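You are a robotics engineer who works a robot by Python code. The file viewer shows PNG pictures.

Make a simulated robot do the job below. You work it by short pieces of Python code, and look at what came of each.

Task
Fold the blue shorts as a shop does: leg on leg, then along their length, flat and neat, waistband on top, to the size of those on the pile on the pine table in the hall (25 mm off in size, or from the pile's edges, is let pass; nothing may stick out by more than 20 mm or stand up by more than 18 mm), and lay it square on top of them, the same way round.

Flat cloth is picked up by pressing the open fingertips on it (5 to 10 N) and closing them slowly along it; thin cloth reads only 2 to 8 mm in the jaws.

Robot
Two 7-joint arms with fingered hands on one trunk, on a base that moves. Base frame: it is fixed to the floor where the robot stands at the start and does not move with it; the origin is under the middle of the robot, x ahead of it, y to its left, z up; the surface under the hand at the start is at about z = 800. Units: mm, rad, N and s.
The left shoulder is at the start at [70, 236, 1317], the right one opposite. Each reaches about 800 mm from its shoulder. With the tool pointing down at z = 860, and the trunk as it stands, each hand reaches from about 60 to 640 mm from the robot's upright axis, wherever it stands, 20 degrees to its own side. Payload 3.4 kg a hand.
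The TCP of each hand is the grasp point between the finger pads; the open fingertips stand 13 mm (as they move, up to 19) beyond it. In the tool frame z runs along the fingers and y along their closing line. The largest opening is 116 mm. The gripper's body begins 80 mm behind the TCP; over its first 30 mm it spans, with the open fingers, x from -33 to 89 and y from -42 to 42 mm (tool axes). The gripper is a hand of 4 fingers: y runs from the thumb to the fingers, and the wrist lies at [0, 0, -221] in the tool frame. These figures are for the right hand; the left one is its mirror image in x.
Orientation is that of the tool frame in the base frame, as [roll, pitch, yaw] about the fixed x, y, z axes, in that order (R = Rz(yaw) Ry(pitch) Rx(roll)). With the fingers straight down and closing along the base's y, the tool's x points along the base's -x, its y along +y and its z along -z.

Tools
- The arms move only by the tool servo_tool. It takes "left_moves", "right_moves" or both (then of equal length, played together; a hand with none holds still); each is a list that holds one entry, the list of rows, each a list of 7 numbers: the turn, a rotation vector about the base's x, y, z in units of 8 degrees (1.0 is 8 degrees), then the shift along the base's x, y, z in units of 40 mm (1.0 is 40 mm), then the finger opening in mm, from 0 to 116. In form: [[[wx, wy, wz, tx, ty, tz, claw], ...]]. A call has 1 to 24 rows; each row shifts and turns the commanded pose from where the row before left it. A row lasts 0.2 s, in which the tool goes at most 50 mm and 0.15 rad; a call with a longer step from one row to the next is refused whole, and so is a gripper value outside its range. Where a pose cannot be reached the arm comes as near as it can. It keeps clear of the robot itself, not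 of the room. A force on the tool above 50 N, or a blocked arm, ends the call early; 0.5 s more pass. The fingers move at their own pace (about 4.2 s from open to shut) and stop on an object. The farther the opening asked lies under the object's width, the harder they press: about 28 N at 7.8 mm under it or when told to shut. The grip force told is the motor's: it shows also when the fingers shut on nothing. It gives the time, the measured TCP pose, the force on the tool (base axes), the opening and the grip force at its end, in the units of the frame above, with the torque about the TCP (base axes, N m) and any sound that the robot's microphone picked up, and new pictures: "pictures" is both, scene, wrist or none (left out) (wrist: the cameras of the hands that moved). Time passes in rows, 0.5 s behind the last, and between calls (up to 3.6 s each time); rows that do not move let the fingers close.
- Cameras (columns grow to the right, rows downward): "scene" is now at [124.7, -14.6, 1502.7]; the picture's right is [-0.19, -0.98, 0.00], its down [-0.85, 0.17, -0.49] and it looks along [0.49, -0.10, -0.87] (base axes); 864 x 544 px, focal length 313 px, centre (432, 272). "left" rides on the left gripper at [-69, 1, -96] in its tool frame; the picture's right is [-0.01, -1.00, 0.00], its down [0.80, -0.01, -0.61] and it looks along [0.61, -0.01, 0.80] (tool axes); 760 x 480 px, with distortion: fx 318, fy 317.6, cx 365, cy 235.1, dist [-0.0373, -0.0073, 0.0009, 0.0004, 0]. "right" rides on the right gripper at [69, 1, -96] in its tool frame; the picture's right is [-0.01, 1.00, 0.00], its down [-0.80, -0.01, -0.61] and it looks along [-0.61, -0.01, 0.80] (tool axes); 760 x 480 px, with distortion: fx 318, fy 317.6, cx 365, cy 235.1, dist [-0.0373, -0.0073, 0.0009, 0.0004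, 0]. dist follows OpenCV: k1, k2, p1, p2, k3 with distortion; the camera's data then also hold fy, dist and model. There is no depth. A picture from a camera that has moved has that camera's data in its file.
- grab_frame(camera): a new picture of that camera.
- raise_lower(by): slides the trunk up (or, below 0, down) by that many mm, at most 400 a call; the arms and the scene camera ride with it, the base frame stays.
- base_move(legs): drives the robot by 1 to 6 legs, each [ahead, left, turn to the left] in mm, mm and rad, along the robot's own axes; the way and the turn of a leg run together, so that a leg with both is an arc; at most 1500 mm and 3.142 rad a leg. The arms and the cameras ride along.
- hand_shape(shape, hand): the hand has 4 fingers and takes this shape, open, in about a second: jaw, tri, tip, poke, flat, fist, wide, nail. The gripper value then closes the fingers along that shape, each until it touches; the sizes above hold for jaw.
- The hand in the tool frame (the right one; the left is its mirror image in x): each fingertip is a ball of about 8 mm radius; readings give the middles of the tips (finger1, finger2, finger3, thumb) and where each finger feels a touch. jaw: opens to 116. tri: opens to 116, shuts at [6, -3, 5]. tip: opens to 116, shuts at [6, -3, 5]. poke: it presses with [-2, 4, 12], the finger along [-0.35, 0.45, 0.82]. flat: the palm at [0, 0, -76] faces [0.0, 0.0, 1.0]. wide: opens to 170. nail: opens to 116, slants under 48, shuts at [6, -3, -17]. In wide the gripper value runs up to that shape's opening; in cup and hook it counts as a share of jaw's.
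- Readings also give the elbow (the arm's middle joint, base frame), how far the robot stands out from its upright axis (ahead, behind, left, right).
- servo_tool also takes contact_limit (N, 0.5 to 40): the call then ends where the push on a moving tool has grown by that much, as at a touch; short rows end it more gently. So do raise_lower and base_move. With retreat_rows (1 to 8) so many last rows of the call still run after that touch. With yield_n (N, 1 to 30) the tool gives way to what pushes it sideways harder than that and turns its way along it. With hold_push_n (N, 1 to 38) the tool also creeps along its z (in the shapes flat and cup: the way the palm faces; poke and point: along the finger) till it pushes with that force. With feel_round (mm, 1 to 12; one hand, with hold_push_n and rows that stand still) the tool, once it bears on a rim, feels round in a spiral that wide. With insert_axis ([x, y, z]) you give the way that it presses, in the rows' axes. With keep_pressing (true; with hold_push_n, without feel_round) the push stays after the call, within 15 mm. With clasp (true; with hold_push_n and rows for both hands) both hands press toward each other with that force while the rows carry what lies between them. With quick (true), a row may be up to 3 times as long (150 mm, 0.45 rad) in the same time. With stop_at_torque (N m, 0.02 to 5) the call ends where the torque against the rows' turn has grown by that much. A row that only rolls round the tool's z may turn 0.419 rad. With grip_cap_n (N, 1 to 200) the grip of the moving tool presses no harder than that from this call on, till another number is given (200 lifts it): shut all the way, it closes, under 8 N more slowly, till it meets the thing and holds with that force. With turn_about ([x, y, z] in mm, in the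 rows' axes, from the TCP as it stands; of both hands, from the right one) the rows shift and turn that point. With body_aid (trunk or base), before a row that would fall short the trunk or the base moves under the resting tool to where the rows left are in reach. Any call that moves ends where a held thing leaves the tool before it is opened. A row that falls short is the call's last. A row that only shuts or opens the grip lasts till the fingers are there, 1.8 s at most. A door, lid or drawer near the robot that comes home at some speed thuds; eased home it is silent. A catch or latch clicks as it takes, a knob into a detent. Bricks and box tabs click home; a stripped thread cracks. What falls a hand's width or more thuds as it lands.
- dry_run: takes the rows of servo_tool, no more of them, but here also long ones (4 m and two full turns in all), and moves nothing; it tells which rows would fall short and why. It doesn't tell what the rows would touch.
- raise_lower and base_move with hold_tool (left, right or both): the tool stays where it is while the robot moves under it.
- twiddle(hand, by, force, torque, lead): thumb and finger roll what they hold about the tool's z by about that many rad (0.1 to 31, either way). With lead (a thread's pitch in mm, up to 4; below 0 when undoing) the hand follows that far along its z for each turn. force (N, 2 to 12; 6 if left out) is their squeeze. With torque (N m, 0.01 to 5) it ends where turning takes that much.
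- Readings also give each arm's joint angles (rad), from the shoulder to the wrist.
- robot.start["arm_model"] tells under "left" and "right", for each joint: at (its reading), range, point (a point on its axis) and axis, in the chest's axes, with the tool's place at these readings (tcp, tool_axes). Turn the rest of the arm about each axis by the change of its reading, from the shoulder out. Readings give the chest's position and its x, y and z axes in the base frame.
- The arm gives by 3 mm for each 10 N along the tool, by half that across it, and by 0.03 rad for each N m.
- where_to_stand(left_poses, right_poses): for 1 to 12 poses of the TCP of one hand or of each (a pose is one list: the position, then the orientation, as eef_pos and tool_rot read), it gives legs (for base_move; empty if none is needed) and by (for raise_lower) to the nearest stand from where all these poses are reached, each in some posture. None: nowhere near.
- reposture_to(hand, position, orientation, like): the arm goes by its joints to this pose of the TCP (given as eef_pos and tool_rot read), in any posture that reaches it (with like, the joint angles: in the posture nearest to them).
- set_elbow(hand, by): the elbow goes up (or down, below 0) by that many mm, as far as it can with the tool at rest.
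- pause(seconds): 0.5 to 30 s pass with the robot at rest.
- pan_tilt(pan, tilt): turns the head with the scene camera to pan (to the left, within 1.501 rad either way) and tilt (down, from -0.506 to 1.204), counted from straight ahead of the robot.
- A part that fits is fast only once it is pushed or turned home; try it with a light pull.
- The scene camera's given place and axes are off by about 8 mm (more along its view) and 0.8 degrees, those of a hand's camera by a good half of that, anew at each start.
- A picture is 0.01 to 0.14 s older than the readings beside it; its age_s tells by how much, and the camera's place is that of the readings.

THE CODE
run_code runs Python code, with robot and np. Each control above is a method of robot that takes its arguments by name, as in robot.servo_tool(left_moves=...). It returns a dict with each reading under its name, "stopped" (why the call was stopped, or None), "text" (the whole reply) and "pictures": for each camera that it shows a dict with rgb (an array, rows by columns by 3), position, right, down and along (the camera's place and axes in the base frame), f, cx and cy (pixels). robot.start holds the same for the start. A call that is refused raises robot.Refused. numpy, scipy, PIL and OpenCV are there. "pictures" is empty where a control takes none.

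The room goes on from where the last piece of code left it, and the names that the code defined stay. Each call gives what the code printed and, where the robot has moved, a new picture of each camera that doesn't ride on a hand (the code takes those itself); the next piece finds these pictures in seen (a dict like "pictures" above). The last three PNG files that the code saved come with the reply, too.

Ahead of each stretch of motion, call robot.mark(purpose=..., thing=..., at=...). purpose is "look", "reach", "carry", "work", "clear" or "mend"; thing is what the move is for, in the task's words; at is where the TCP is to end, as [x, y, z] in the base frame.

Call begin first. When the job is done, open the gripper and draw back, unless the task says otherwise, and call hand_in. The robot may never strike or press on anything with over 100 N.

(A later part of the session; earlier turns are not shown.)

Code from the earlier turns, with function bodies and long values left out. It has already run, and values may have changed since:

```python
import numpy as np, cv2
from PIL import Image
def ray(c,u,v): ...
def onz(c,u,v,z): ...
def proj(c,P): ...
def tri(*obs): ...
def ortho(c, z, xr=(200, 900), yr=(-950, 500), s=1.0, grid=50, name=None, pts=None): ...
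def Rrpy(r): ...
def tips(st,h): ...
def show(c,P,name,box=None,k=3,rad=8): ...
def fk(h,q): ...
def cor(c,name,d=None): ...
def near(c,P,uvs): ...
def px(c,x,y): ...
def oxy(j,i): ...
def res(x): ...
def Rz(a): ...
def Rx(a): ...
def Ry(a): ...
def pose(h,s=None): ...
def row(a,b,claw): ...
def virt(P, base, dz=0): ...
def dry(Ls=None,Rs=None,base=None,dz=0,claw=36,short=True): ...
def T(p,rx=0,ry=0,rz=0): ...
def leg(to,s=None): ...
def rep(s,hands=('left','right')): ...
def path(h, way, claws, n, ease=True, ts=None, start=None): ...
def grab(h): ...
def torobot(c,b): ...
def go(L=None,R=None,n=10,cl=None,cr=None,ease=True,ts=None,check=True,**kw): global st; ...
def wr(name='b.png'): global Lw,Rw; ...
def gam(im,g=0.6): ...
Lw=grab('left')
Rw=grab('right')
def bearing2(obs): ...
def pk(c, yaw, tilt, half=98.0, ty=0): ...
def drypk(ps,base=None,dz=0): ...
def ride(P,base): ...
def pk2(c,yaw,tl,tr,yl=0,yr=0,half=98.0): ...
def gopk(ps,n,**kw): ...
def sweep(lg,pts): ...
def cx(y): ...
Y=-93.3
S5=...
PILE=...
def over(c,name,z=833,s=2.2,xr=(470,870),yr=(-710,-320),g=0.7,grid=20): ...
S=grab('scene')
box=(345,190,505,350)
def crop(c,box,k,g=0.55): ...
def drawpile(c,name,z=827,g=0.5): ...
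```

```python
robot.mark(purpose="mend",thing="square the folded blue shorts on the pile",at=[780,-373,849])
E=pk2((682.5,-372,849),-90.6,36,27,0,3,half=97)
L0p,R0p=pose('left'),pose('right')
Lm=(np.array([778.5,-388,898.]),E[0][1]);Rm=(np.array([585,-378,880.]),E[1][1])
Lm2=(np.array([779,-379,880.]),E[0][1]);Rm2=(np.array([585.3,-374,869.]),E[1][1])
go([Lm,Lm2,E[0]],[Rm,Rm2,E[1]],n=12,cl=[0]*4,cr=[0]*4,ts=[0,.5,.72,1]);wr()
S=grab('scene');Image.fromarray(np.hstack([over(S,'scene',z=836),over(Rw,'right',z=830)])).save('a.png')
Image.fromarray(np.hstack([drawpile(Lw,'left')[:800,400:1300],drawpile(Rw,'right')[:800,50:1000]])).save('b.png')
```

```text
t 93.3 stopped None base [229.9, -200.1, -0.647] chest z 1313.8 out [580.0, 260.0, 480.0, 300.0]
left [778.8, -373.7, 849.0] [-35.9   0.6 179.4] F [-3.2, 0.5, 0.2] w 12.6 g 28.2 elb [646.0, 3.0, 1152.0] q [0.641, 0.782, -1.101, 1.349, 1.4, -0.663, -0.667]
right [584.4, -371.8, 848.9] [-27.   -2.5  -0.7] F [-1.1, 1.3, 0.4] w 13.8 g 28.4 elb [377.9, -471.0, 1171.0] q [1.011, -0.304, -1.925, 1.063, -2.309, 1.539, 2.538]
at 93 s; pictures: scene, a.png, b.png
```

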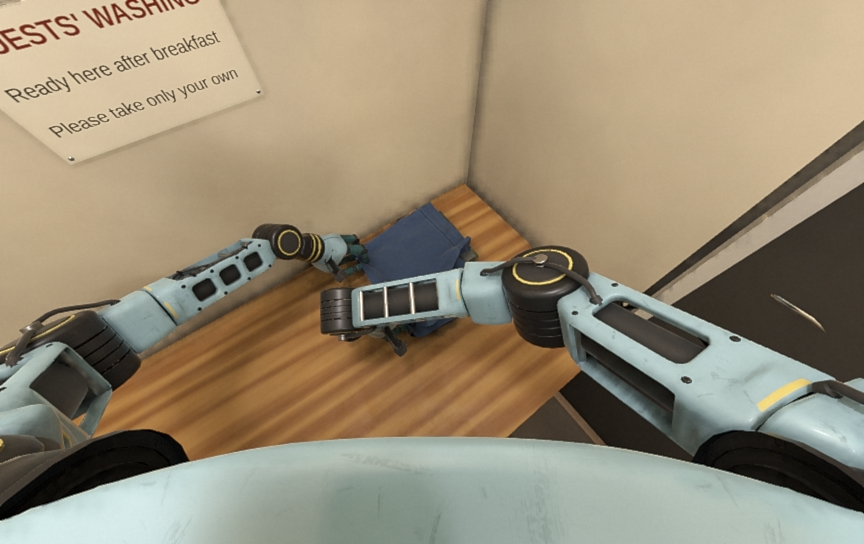

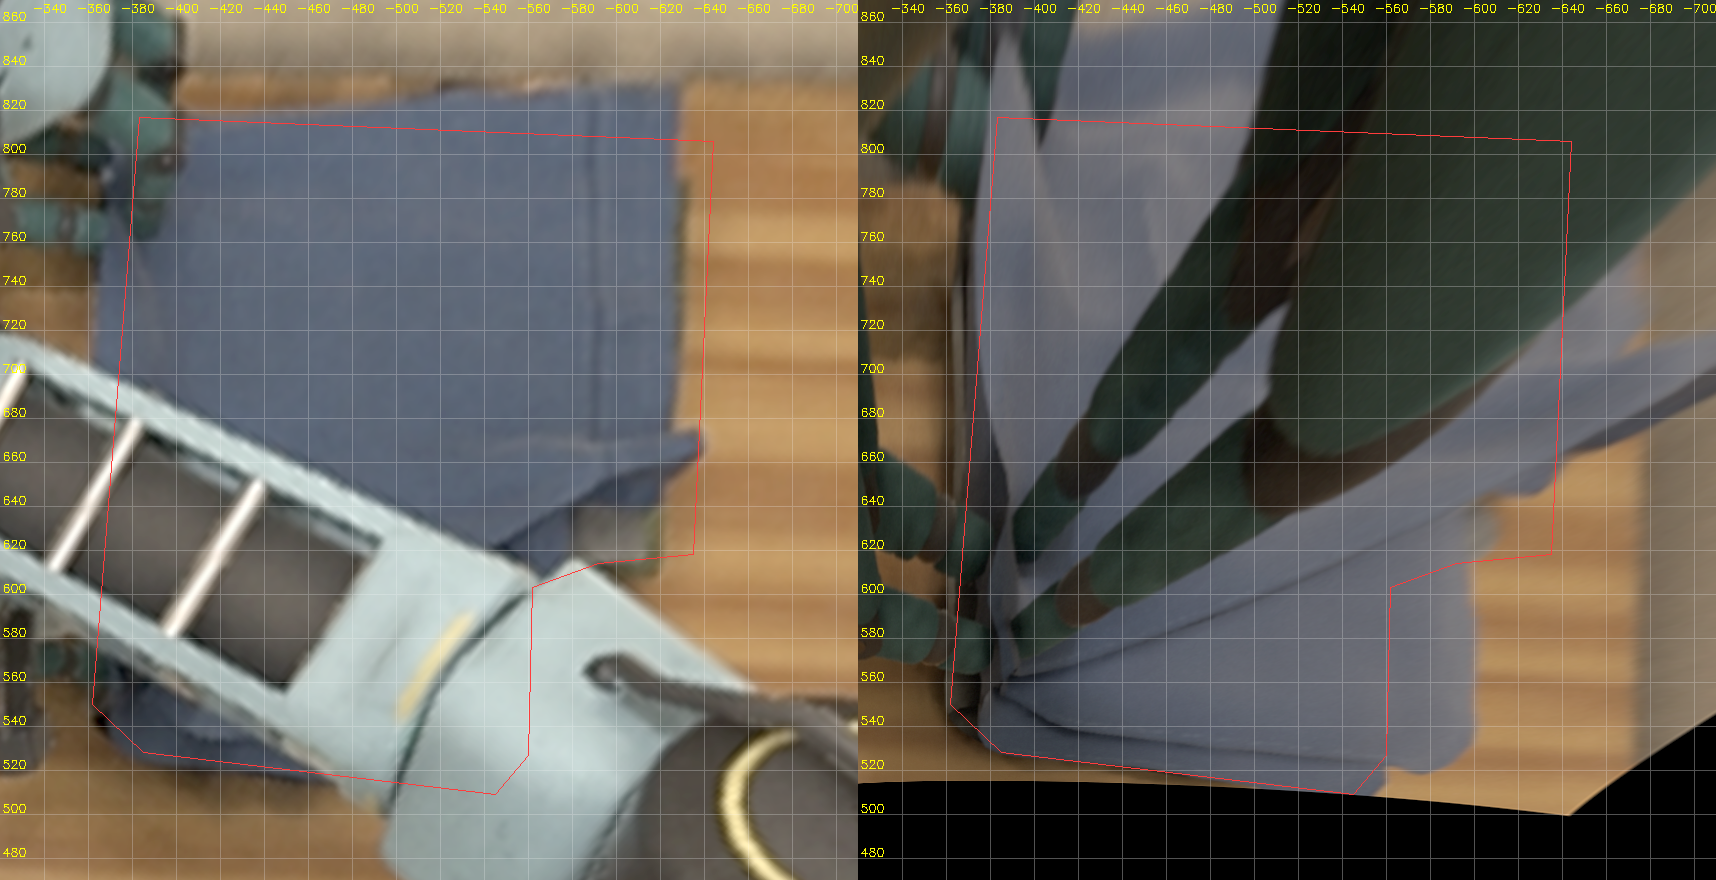

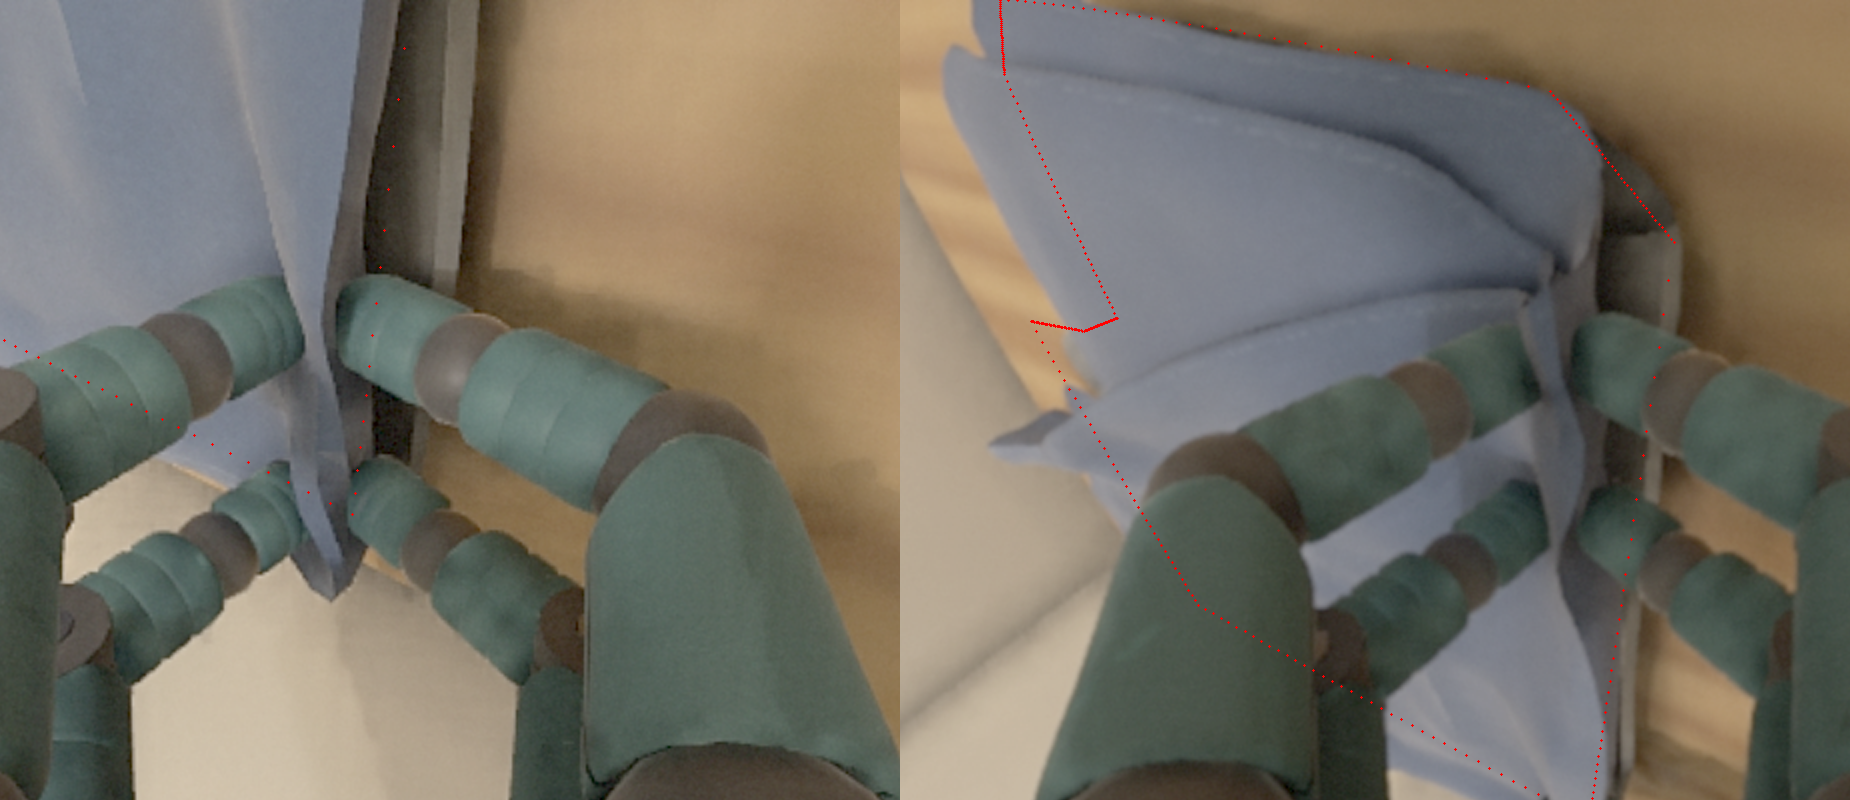

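```python
Lc=cor(Lw,'left');Rc=cor(Rw,'right')
print('left cam top edge',[onz(Lc,(400+a)/2-.25,b/2-.25,827).round(1) for a,b in[(451,5),(441,150),(433,270)]],'outer',[onz(Lc,(400+a)/2-.25,b/2-.25,820).round(1) for a,b in[(476,5),(458,280)]])
print('right cam top edge',[onz(Rc,(50+a-900)/2-.25,b/2-.25,827).round(1) for a,b in[(1663,235),(1662,320),(1647,480),(1622,700),(1618,760)]])
Image.fromarray(np.hstack([crop(S5,(425,200,495,280),12,0.7),crop(S,(425,200,495,280),12,0.7)])).save('a.png')
print(S['rgb'][248:260,464:478,:].astype(int).transpose(2,0,1))
```

```text
left cam top edge [array([ 715.7, -368.2,  827. ]), array([ 734.6, -367.9,  827. ]), array([ 753.7, -367.4,  827. ])] outer [array([ 715.6, -367.7,  820. ]), array([ 757.2, -365.7,  820. ])]
right cam top edge [array([ 549., -364.,  827.]), array([ 564.9, -363.3,  827. ]), array([ 604.7, -364.5,  827. ]), array([ 701.6, -368.7,  827. ]), array([ 744.4, -369.5,  827. ])]
[[[ 36  40  44  43  39  42  59  88 105 115 125 129 134 139]
  [ 32  36  45  43  43  45  61  83  88 103 122 132 134 140]
  [ 32  36  42  46  52  54  63  81  79  89 109 132 132 140]
  [ 36  41  46  55  57  65  72  81  79  83  89 116 133 145]
  [ 45  50  54  61  63  71  76  81  82  83  80  91 116 140]
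  [ 60  60  60  65  67  74  79  85  87  83  74  77  91 122]
  [ 60  61  63  67  70  77  81  87  91  91  85  76  78  97]
  [ 61  61  63  71  76  80  82  88  94 100 106  79  75  84]
  [ 63  64  66  74  81  83  89  90  95  97  93  74  73  75]
  [ 67  71  73  78  84  89  95  95  92  78  69  70  73  81]
  [ 68  74  79  84  90  96  97  86  67  56  59  68  81  98]
  [ 63  71  78  88  95  96  80  54  51  56  60  71  85  97]]

 [[ 41  45  51  50  46  45  55  76  84  86  89  88  91  97]
  [ 38  42  51  49  48  48  60  78  75  82  92  95  93  97]
  [ 38  40  46  49  53  54  62  78  73  75  85 100  95  99]
  [ 39  43  48  54  56  62  68  78  76  74  73  91 100 107]
  [ 46  49  52  58  60  67  72  77  78  78  72  75  91 107]
  [ 58  57  58  61  63  70  74  80  83  79  70  68  74  96]
  [ 57  58  61  64  67  73  75  81  85  86  80  71  68  78]
  [ 58  57  60  68  73  75  76  82  87  94 101  75  69  70]
  [ 59  59  62  71  77  78  83  84  90  93  89  70  67  62]
  [ 63  66  69  74  79  83  89  89  87  73  66  65  63  64]
  [ 64  69  74  79  84  90  90  80  62  52  53  58  65  74]
  [ 61  67  74  83  90  91  75  48  45  49  50  56  63  70]]

 [[ 51  56  62  62  57  50  49  58  56  53  53  52  53  55]
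  [ 49  54  63  60  55  49  50  57  48  51  57  58  54  55]
  [ 48  52  56  56  55  49  49  57  47  46  52  63  55  58]
  [ 48  51  53  57  53  56  55  59  52  48  44  56  61  65]
  [ 50  51  51  56  55  60  61  63  59  56  46  46  56  67]
  [ 56  54  53  57  57  63  66  70  69  61  48  43  44  60]
  [ 53  53  54  58  61  67  69  72  74  72  62  48  41  46]
  [ 51  52  54  61  66  68  69  74  77  81  84  55  45  42]
  [ 54  54  56  63  69  70  75  76  79  79  72  50  44  36]
  [ 58  61  62  66  72  75  81  80  75  59  48  44  40  37]
  [ 59  63  67  71  76  81  82  70  49  35  34  36  41  46]
  [ 56  61  66  74  81  82  66  37  30  31  30  35  40  42]]]
at 93 s; pictures: a.png
```

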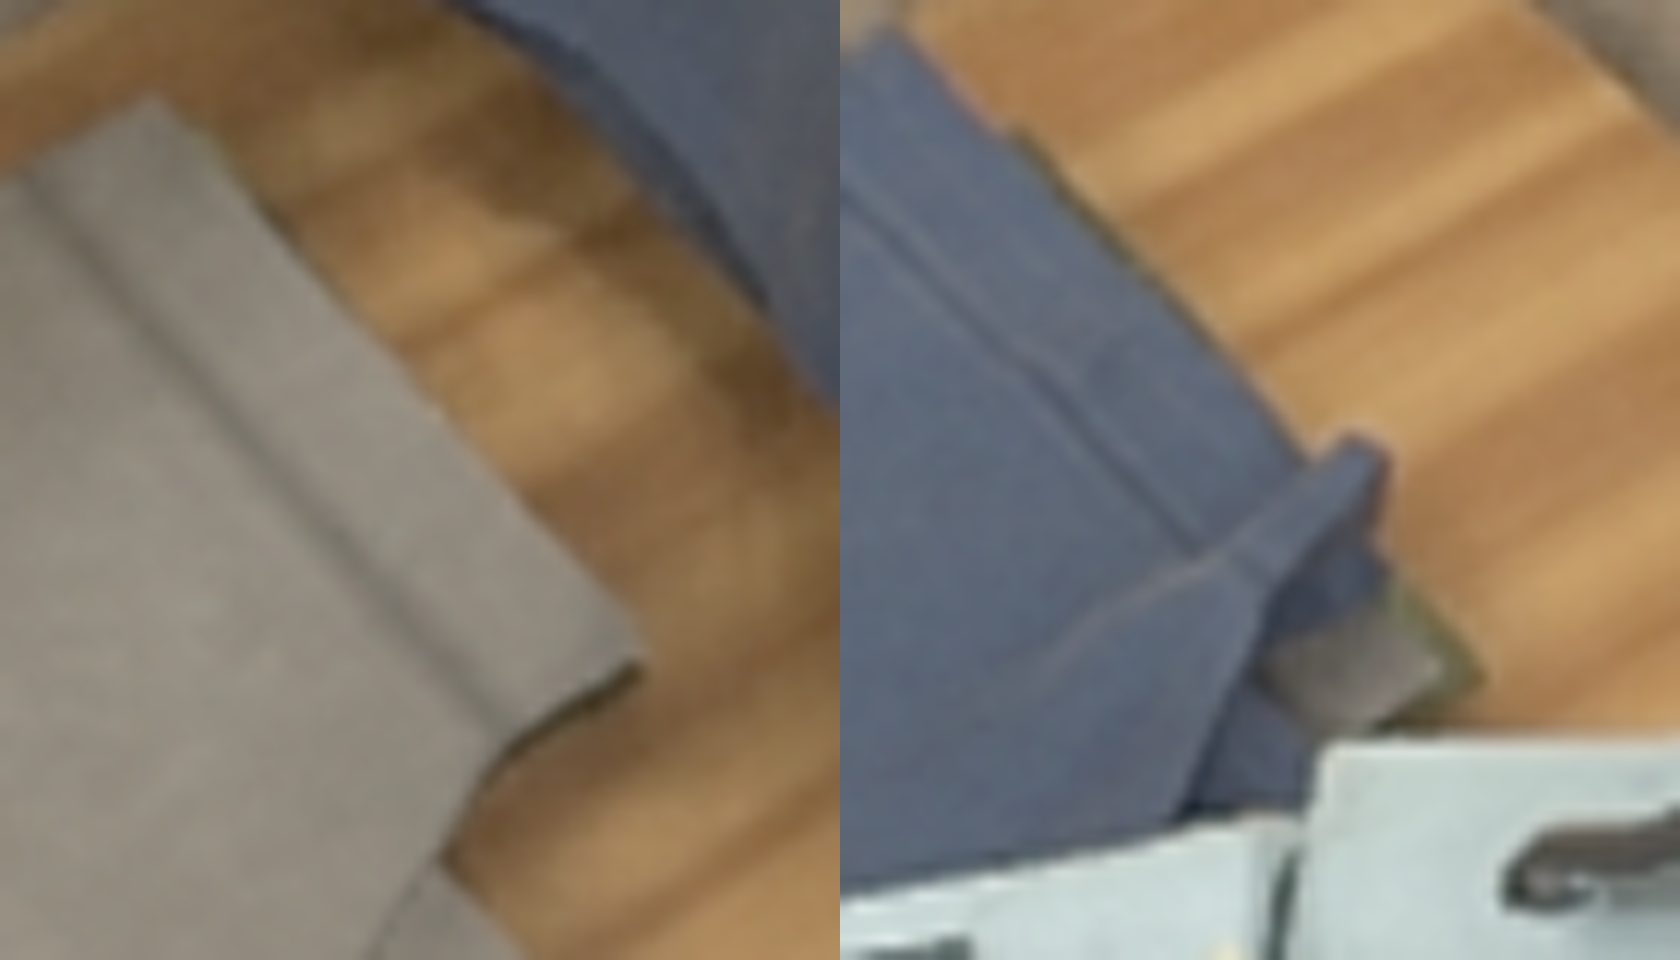

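```python
c5=cor(S5,'scene');cs=cor(S,'scene');f=lambda c,a,b,z:onz(c,425+a/12-.5,200+b/12-.5,z).round(1)
print('grey corner before',f(c5,648,660,827),'now',f(cs,605,665,827),'olive before',f(c5,640,682,814),'now',f(cs,648,682,814))
print('grey far corner before',f(c5,153,92,827),'olive far now',f(cs,180,127,814),'blue far',f(cs,55,27,836),f(cs,55,27,845),'blue near lower',f(cs,548,580,832))
Image.fromarray(np.hstack([over(S5,'scene',z=827),over(S,'scene',z=827)])).save('a.png')
```

```text
grey corner before [ 614.9 -627.7  827. ] now [ 620.4 -618.3  827. ] olive before [ 617.2 -629.4  814. ] now [ 617.  -629.6  814. ]
grey far corner before [ 805.7 -640.5  827. ] olive far now [ 803.6 -644.9  814. ] blue far [ 830.7 -628.3  836. ] [ 823.9 -623.5  845. ] blue near lower [ 642.2 -620.3  832. ]
at 93 s; pictures: a.png
```

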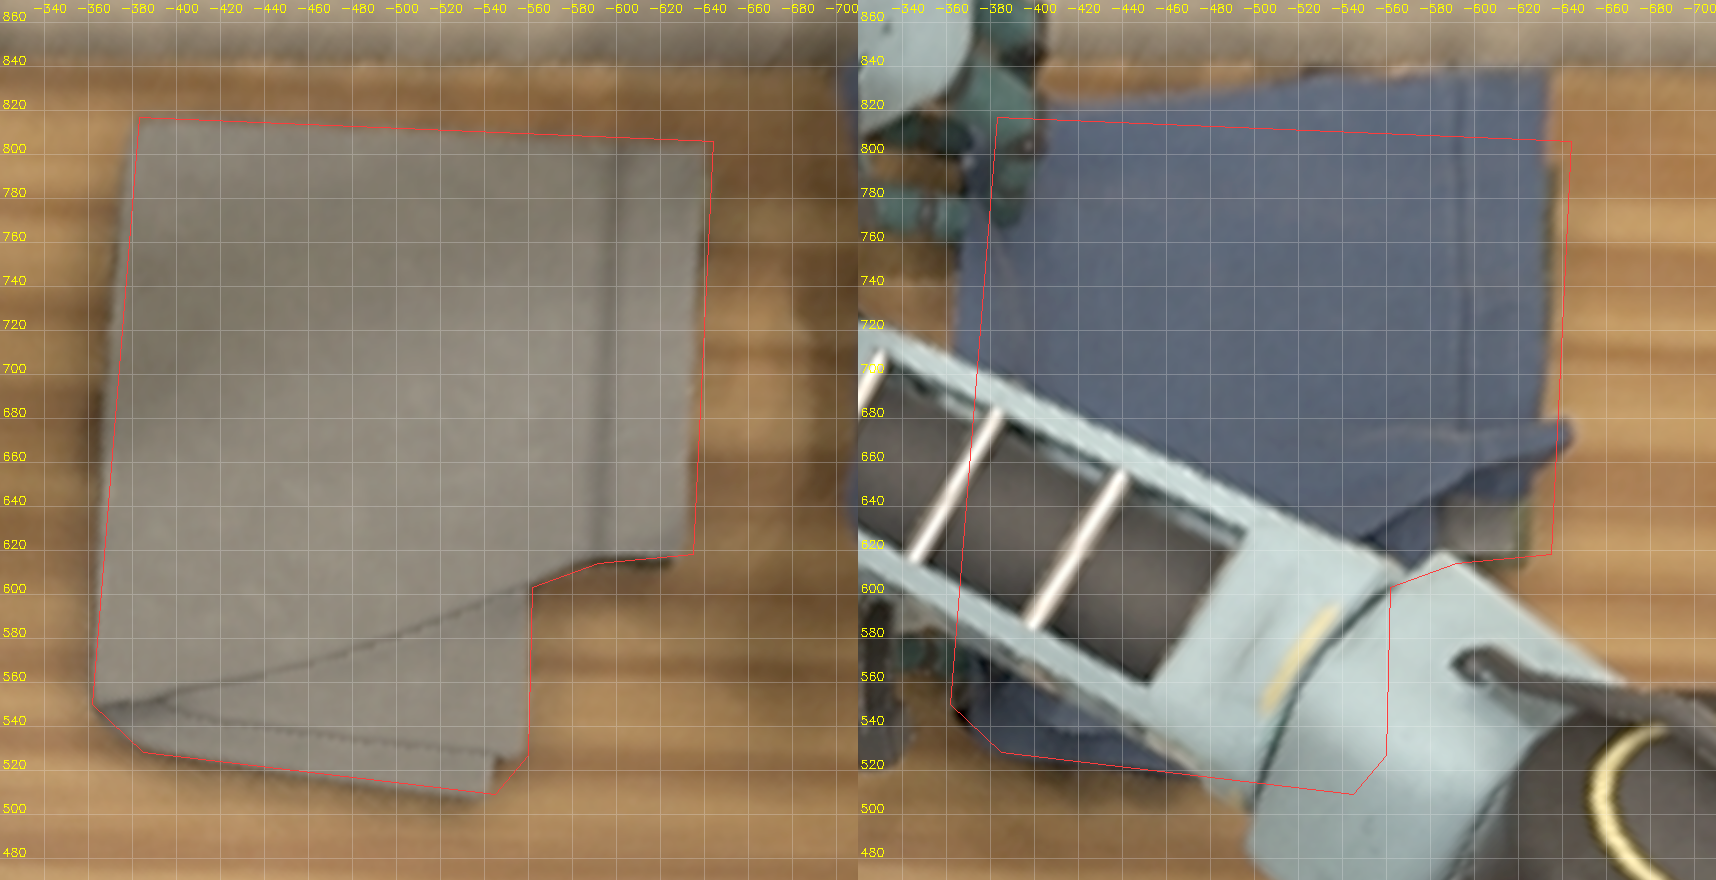

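```python
robot.mark(purpose="clear",thing="let go of the folded blue shorts",at=[775,-318,892])
def r_(dy,dz,c,dx=0): return [0,0,0,dx/40,dy/40,dz/40,c]
rl=[r_(0,0,0),r_(0,-1,0),r_(0,-1,0)]+[r_(2.5,0,c) for c in(17,21,25,30,35)]+[r_(3,2,40),r_(7,7,40),r_(11,12,40,-1),r_(13,14,40,-2),r_(9,10,40,-1)]
rr=[r_(2,1,0),r_(2,-1,0),r_(1,-2,0)]+rl[3:]
t=robot.dry_run(left_moves=[rl],right_moves=[rr])['text'];print(t.split('\n')[0])
if t.startswith('every'):
    st=robot.servo_tool(left_moves=[rl],right_moves=[rr]);rep(st);wr()
    S=grab('scene');Image.fromarray(np.hstack([over(S,'scene',z=836),over(Rw,'right',z=835)])).save('a.png')
```

```text
right hand would fall short: row 9, 10, 11, 12, 13 (row 9: the arm would meet the robot's body; short by 3.0 mm and 0.0 rad; the last pose is in reach with the trunk moved by -100.0 mm; with body_aid the robot looks for a place from which the rows are in reach)
at 93 s; pictures: scene
```

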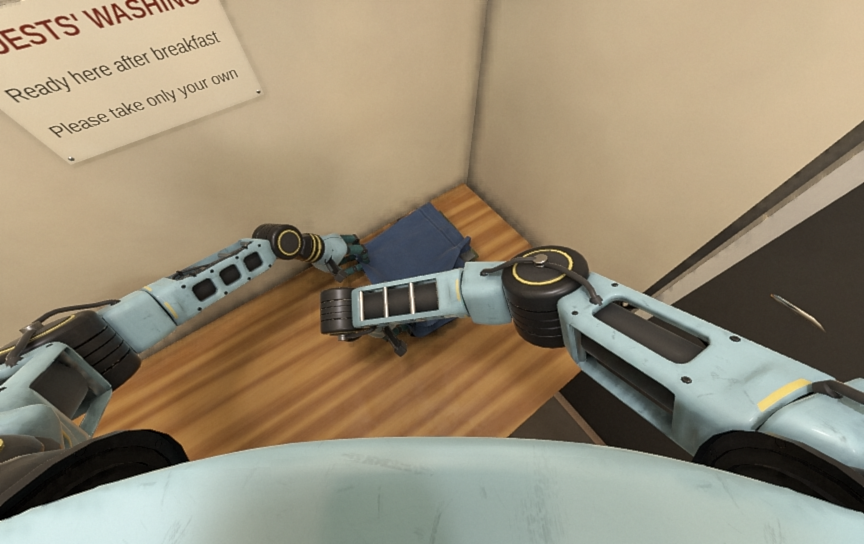

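```python
robot.mark(purpose="clear",thing="let go of the folded blue shorts",at=[775,-318,892])
rr=[r_(2,1,0),r_(2,-1,0),r_(1,-2,0)]+[r_(2.5,0,c) for c in(17,21,25,30,35)]+[r_(3,4,40),r_(5,9,40),r_(6,13,40),r_(5,15,40),r_(2,11,40)]
for i,a in zip(range(6,13),(0.5,1,2.5,4,5,5,3)): rr[i][0]=a/8
t=robot.dry_run(left_moves=[rl],right_moves=[rr])['text'];print(t.split('\n')[0])
if t.startswith('every'):
    st=robot.servo_tool(left_moves=[rl],right_moves=[rr]);rep(st);wr()
    S=grab('scene');Image.fromarray(np.hstack([over(S,'scene',z=836),over(Rw,'right',z=835)])).save('a.png')
```

```text
every row is in reach
t 96.4 stopped None base [229.8, -200.1, -0.647] chest z 1314.1 out [550.0, 260.0, 530.0, 290.0]
left [775.0, -317.9, 891.7] [-35.9   0.5 179.4] F [-3.6, 0.8, -0.6] w 38.7 g 0.0 elb [646.0, 63.0, 1190.0] q [0.6, 1.04, -1.082, 1.618, 1.459, -0.663, -0.621]
right [584.8, -339.1, 898.6] [-6.3 -2.6 -0.3] F [0.4, 0.0, 0.1] w 38.4 g 0.1 elb [366.0, -530.0, 1182.0] q [1.075, -0.089, -1.705, 1.379, -2.152, 1.463, 2.482]
at 96 s; pictures: scene, b.png, a.png
```

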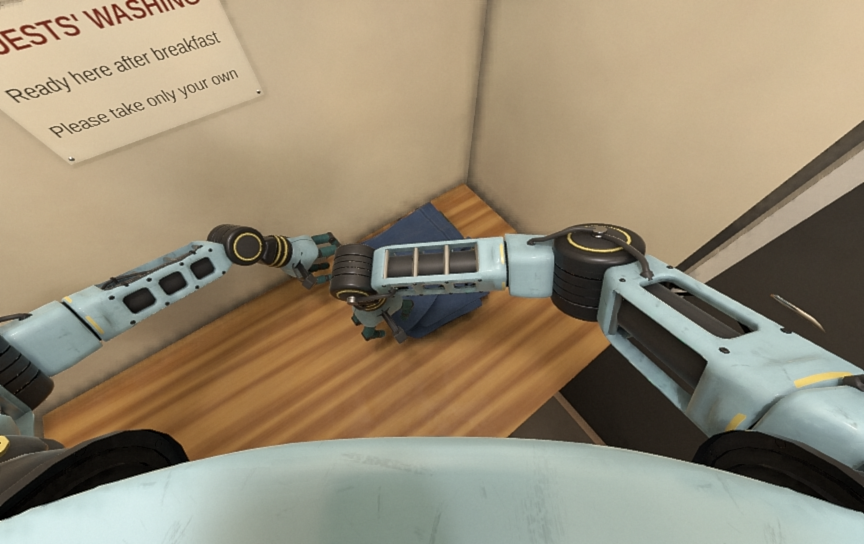

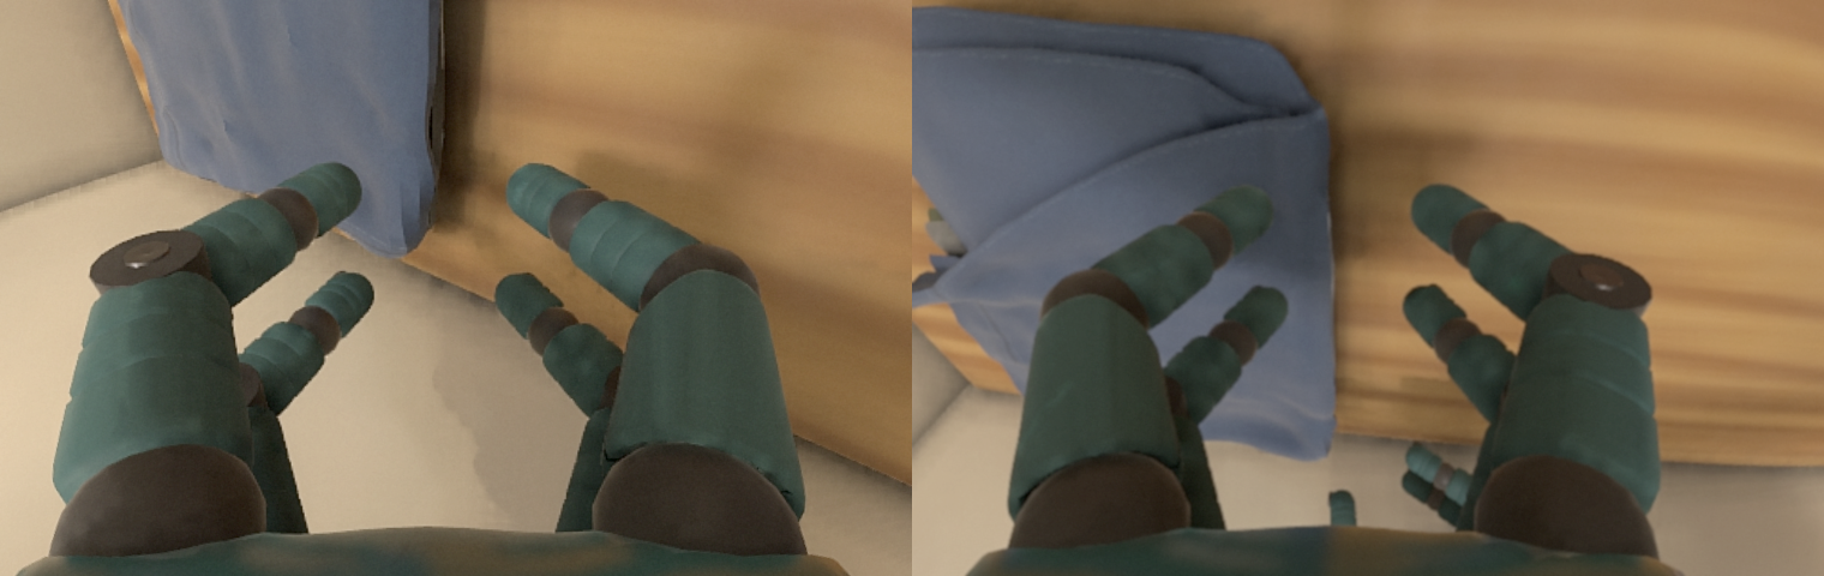

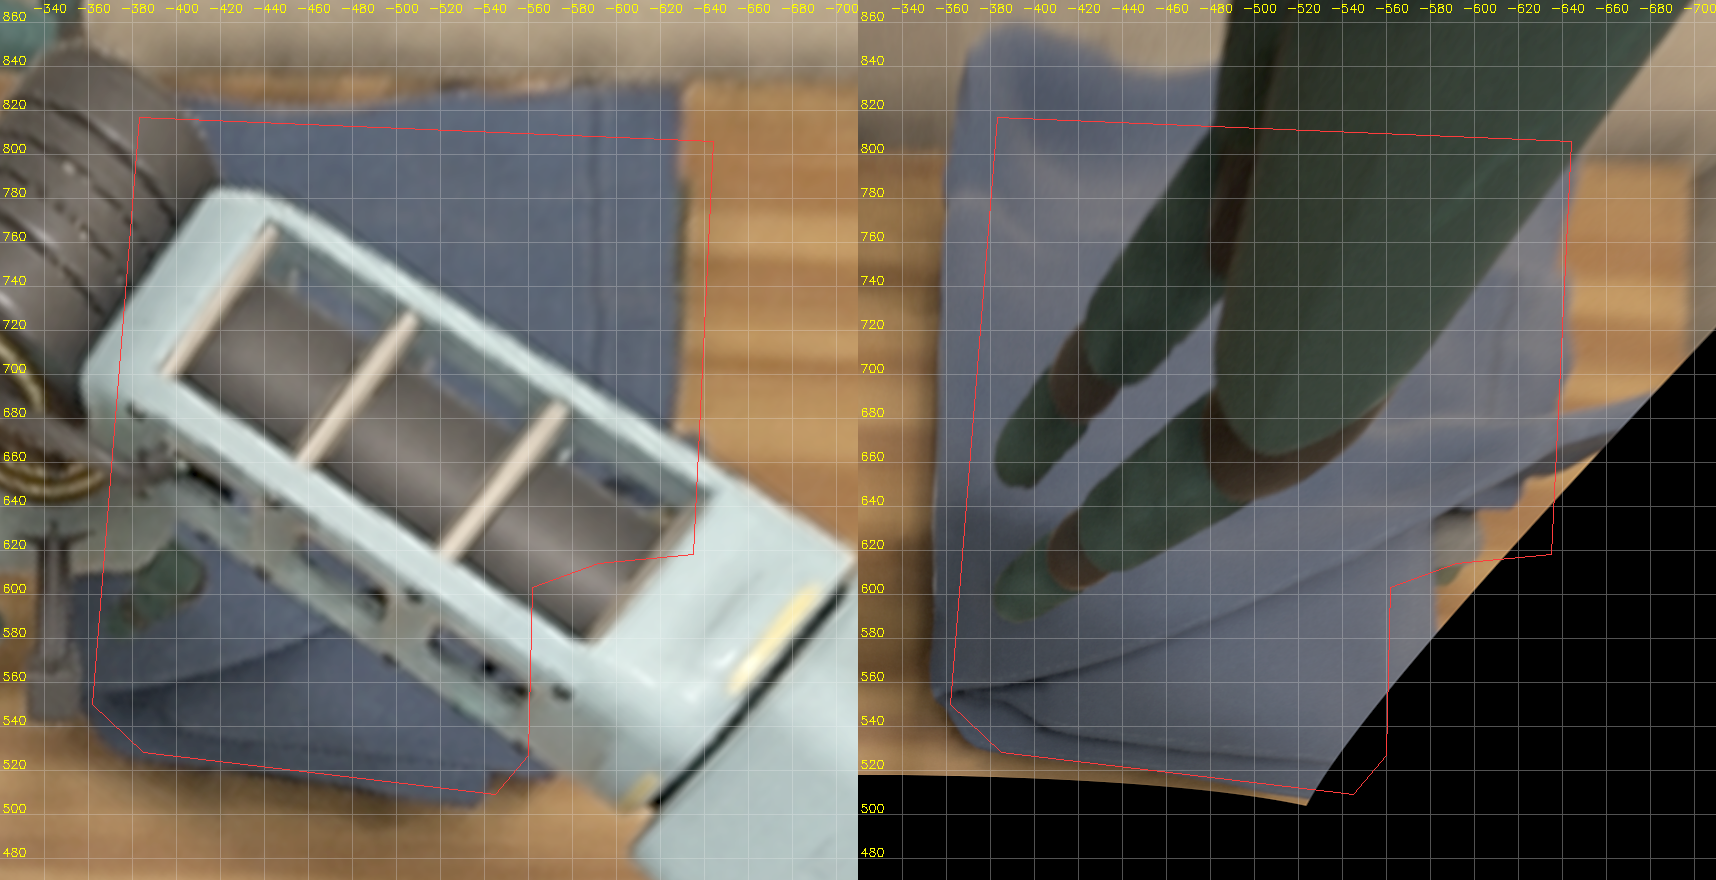

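```python
robot.mark(purpose="reach",thing="the upturned waistband corner of the blue shorts",at=[662,-612,905])
go(R=[T((615,-480,925),-2,0,45),T((662,-612,905),0,0,90)],n=15,cr=[40,40,40]);wr()
S=grab('scene');Image.fromarray(np.hstack([over(S,'scene',z=836),over(Rw,'right',z=835)])).save('a.png')
Image.fromarray(crop(Rw,(140,0,620,400),3,0.55)).save('c.png')
```

```text
t 100.8 stopped None base [229.9, -200.1, -0.647] chest z 1314.1 out [660.0, 260.0, 530.0, 290.0]
left [774.5, -318.2, 891.5] [-35.9   0.6 179.4] F [-3.4, 0.6, -0.6] w 38.7 g 0.1 elb [646.0, 64.0, 1190.0] q [0.597, 1.044, -1.082, 1.62, 1.461, -0.661, -0.623]
right [661.3, -611.4, 905.0] [ 0.4  0.1 89.8] F [0.3, -0.4, 0.8] w 38.4 g 0.1 elb [375.0, -553.0, 1223.0] q [1.234, -0.042, -1.602, 0.471, -1.707, 1.265, -0.105]
at 101 s; pictures: scene, b.png, a.png, c.png
```

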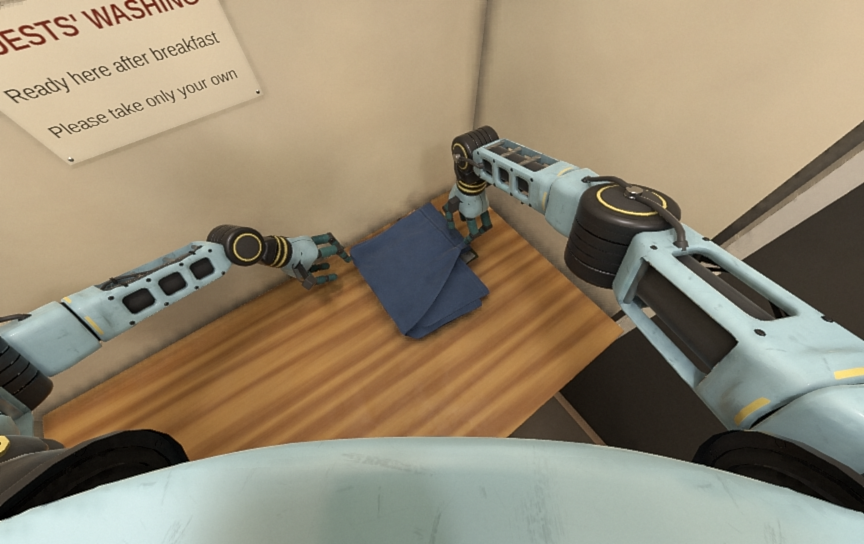

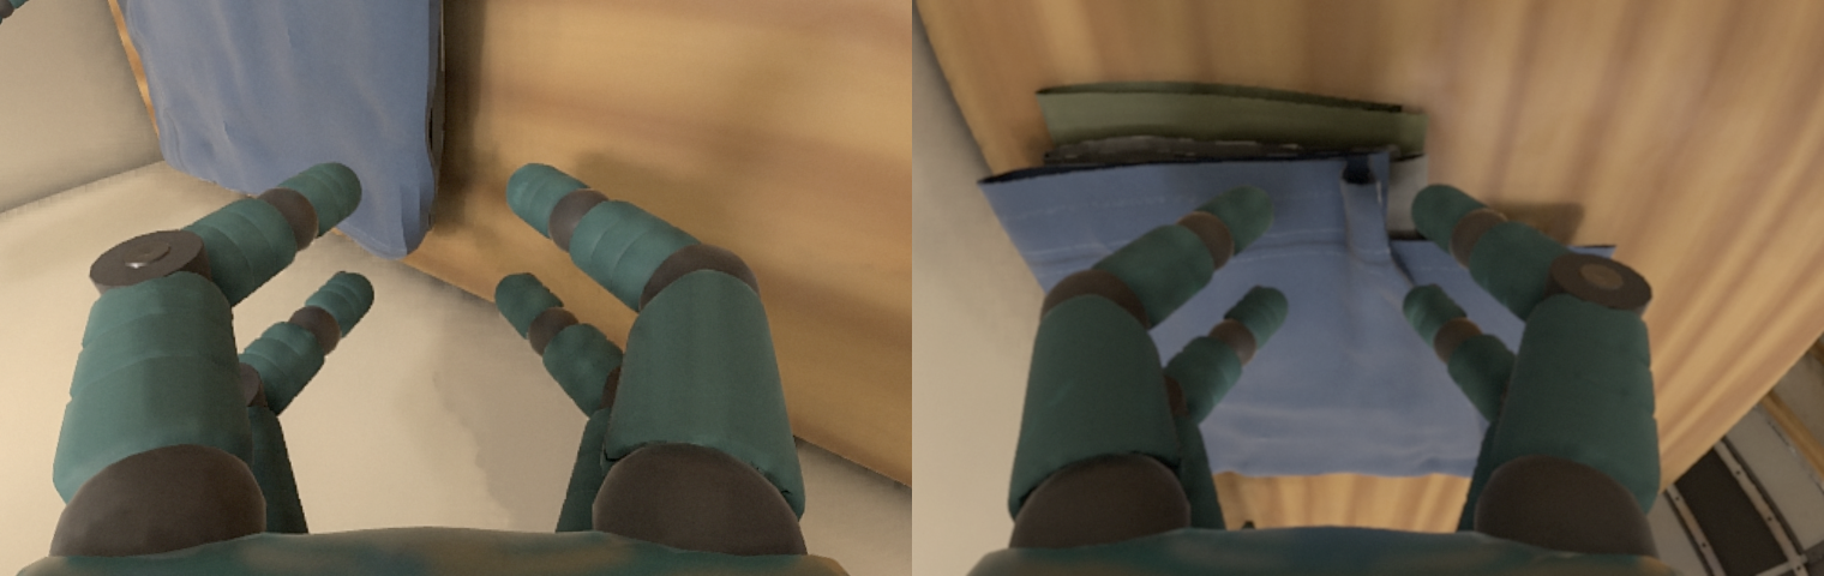

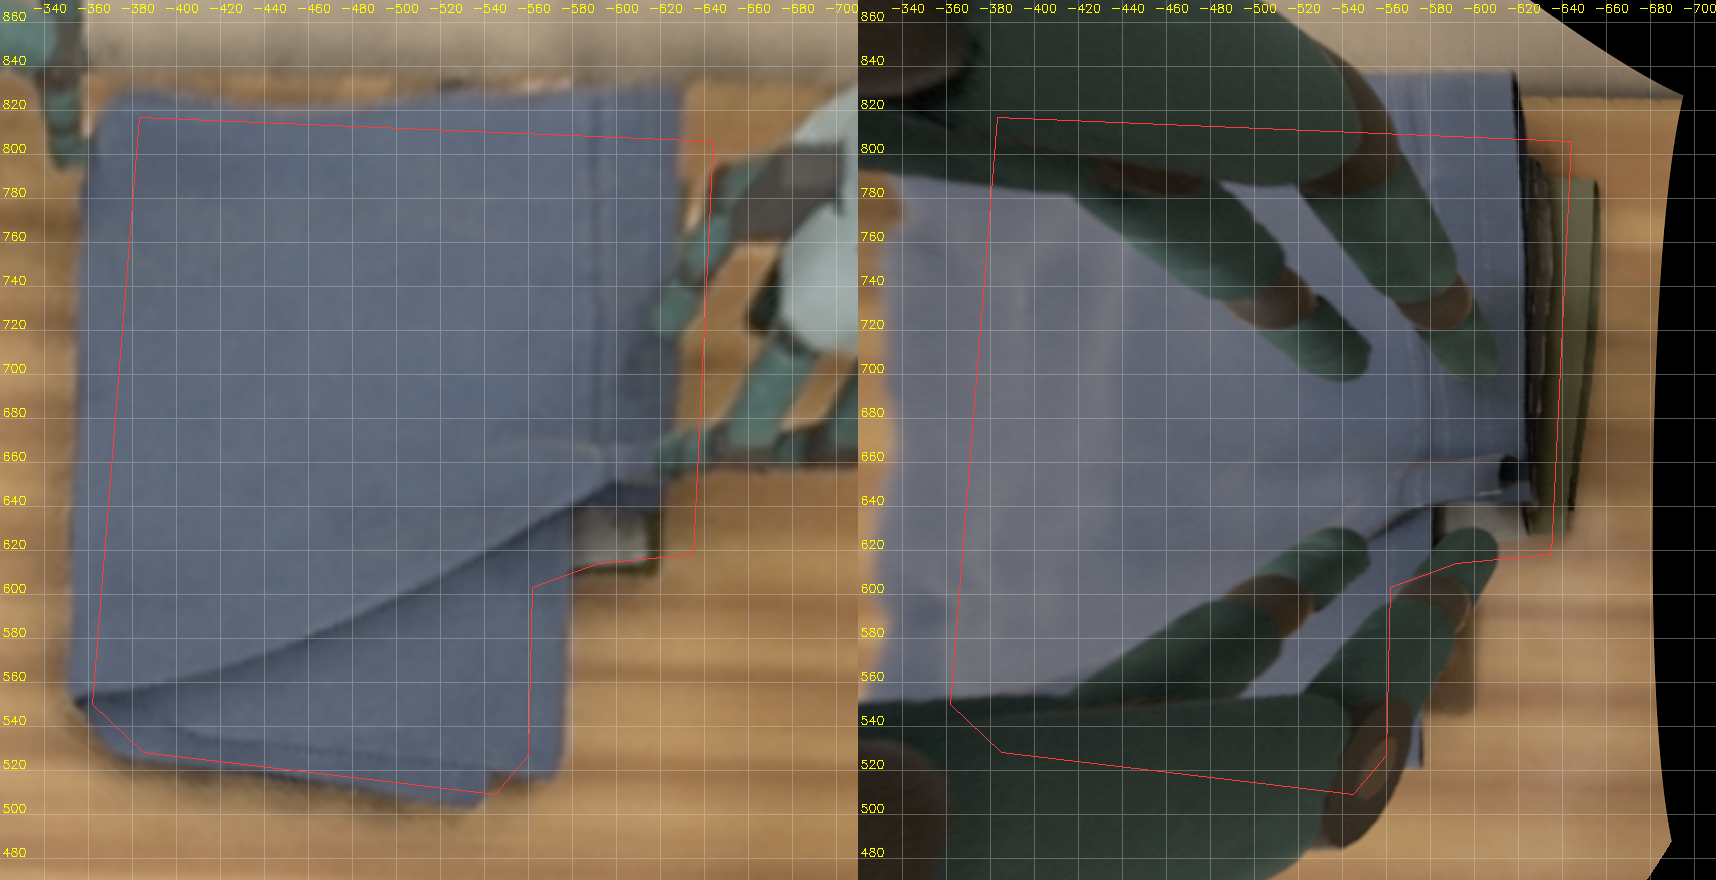

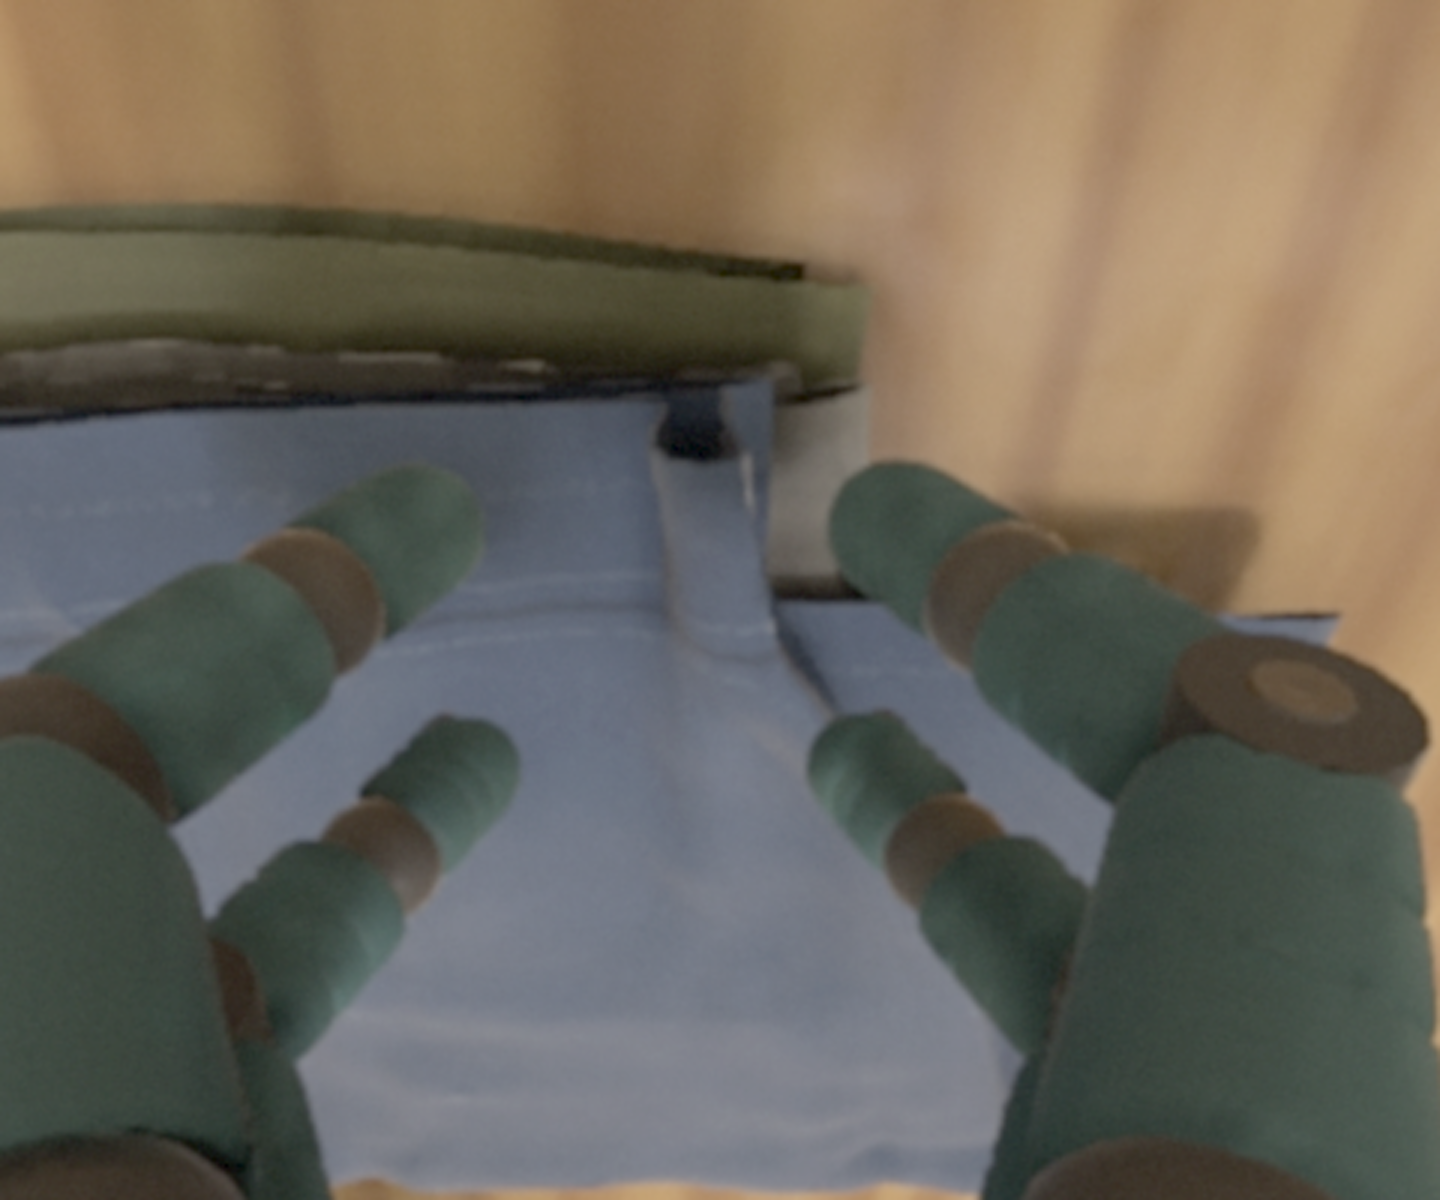

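```python
Rc=cor(Rw,'right');Lc=cor(Lw,'left');cs2=cor(S,'scene')
rp=lambda a,b:(140+a/3-.33,b/3-.33);sp=lambda a,b:(425+a/12-.46,200+b/12-.46)
print('fin top',tri((Rc,*rp(700,458)),(cs,*sp(528,445))))
print('lower waist corner',tri((Rc,*rp(772,380)),(cs,*sp(548,580))))
print('grey waist corner',tri((Rc,*rp(866,390)),(cs,*sp(605,665))))
print('olive waist corner',tri((Rc,*rp(866,288)),(cs,*sp(648,682))))
print('blue far right',tri((Rc,(980-912)/1.2,182/1.2),(cs,*sp(55,27))))
print('olive far right',tri((Rc,(1038-912)/1.2,92/1.2),(cs,*sp(180,127))))
print('inner hem corner',tri((Rc,*rp(1338,615)),(cs2,489,292)))
for z in(833,): print([onz(Rc,*rp(a,b),z).round(1) for a,b in[(665,400),(722,392),(300,405),(0,422)]])
Image.fromarray(crop(S,(335,190,505,350),7,0.6)).save('a.png')
Image.fromarray(crop(Lw,(80,0,420,260),4.5,0.6)).save('b.png')
Image.fromarray(crop(Rw,(40,50,460,260),4,0.4)).save('c.png')
```

```text
fin top (array([ 656. , -623.3,  862.8]), [0.4, 0.4])
lower waist corner (array([ 642.8, -622.9,  828.1]), [1.2, 1.2])
grey waist corner (array([ 622.8, -620.1,  822.7]), [0.8, 0.8])
olive waist corner (array([ 621.3, -634.1,  804.6]), [0.7, 0.7])
blue far right (array([ 822.5, -622.5,  847. ]), [0.2, 0.2])
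olive far right (array([ 810. , -650.1,  804.5]), [0.1, 0.1])
inner hem corner (array([ 518.5, -574. ,  831.6]), [0.3, 0.3])
[array([ 661.3, -622. ,  833. ]), array([ 651.1, -623.3,  833. ]), array([ 727. , -622.6,  833. ]), array([ 784. , -621.3,  833. ])]
at 101 s; pictures: a.png, b.png, c.png
```

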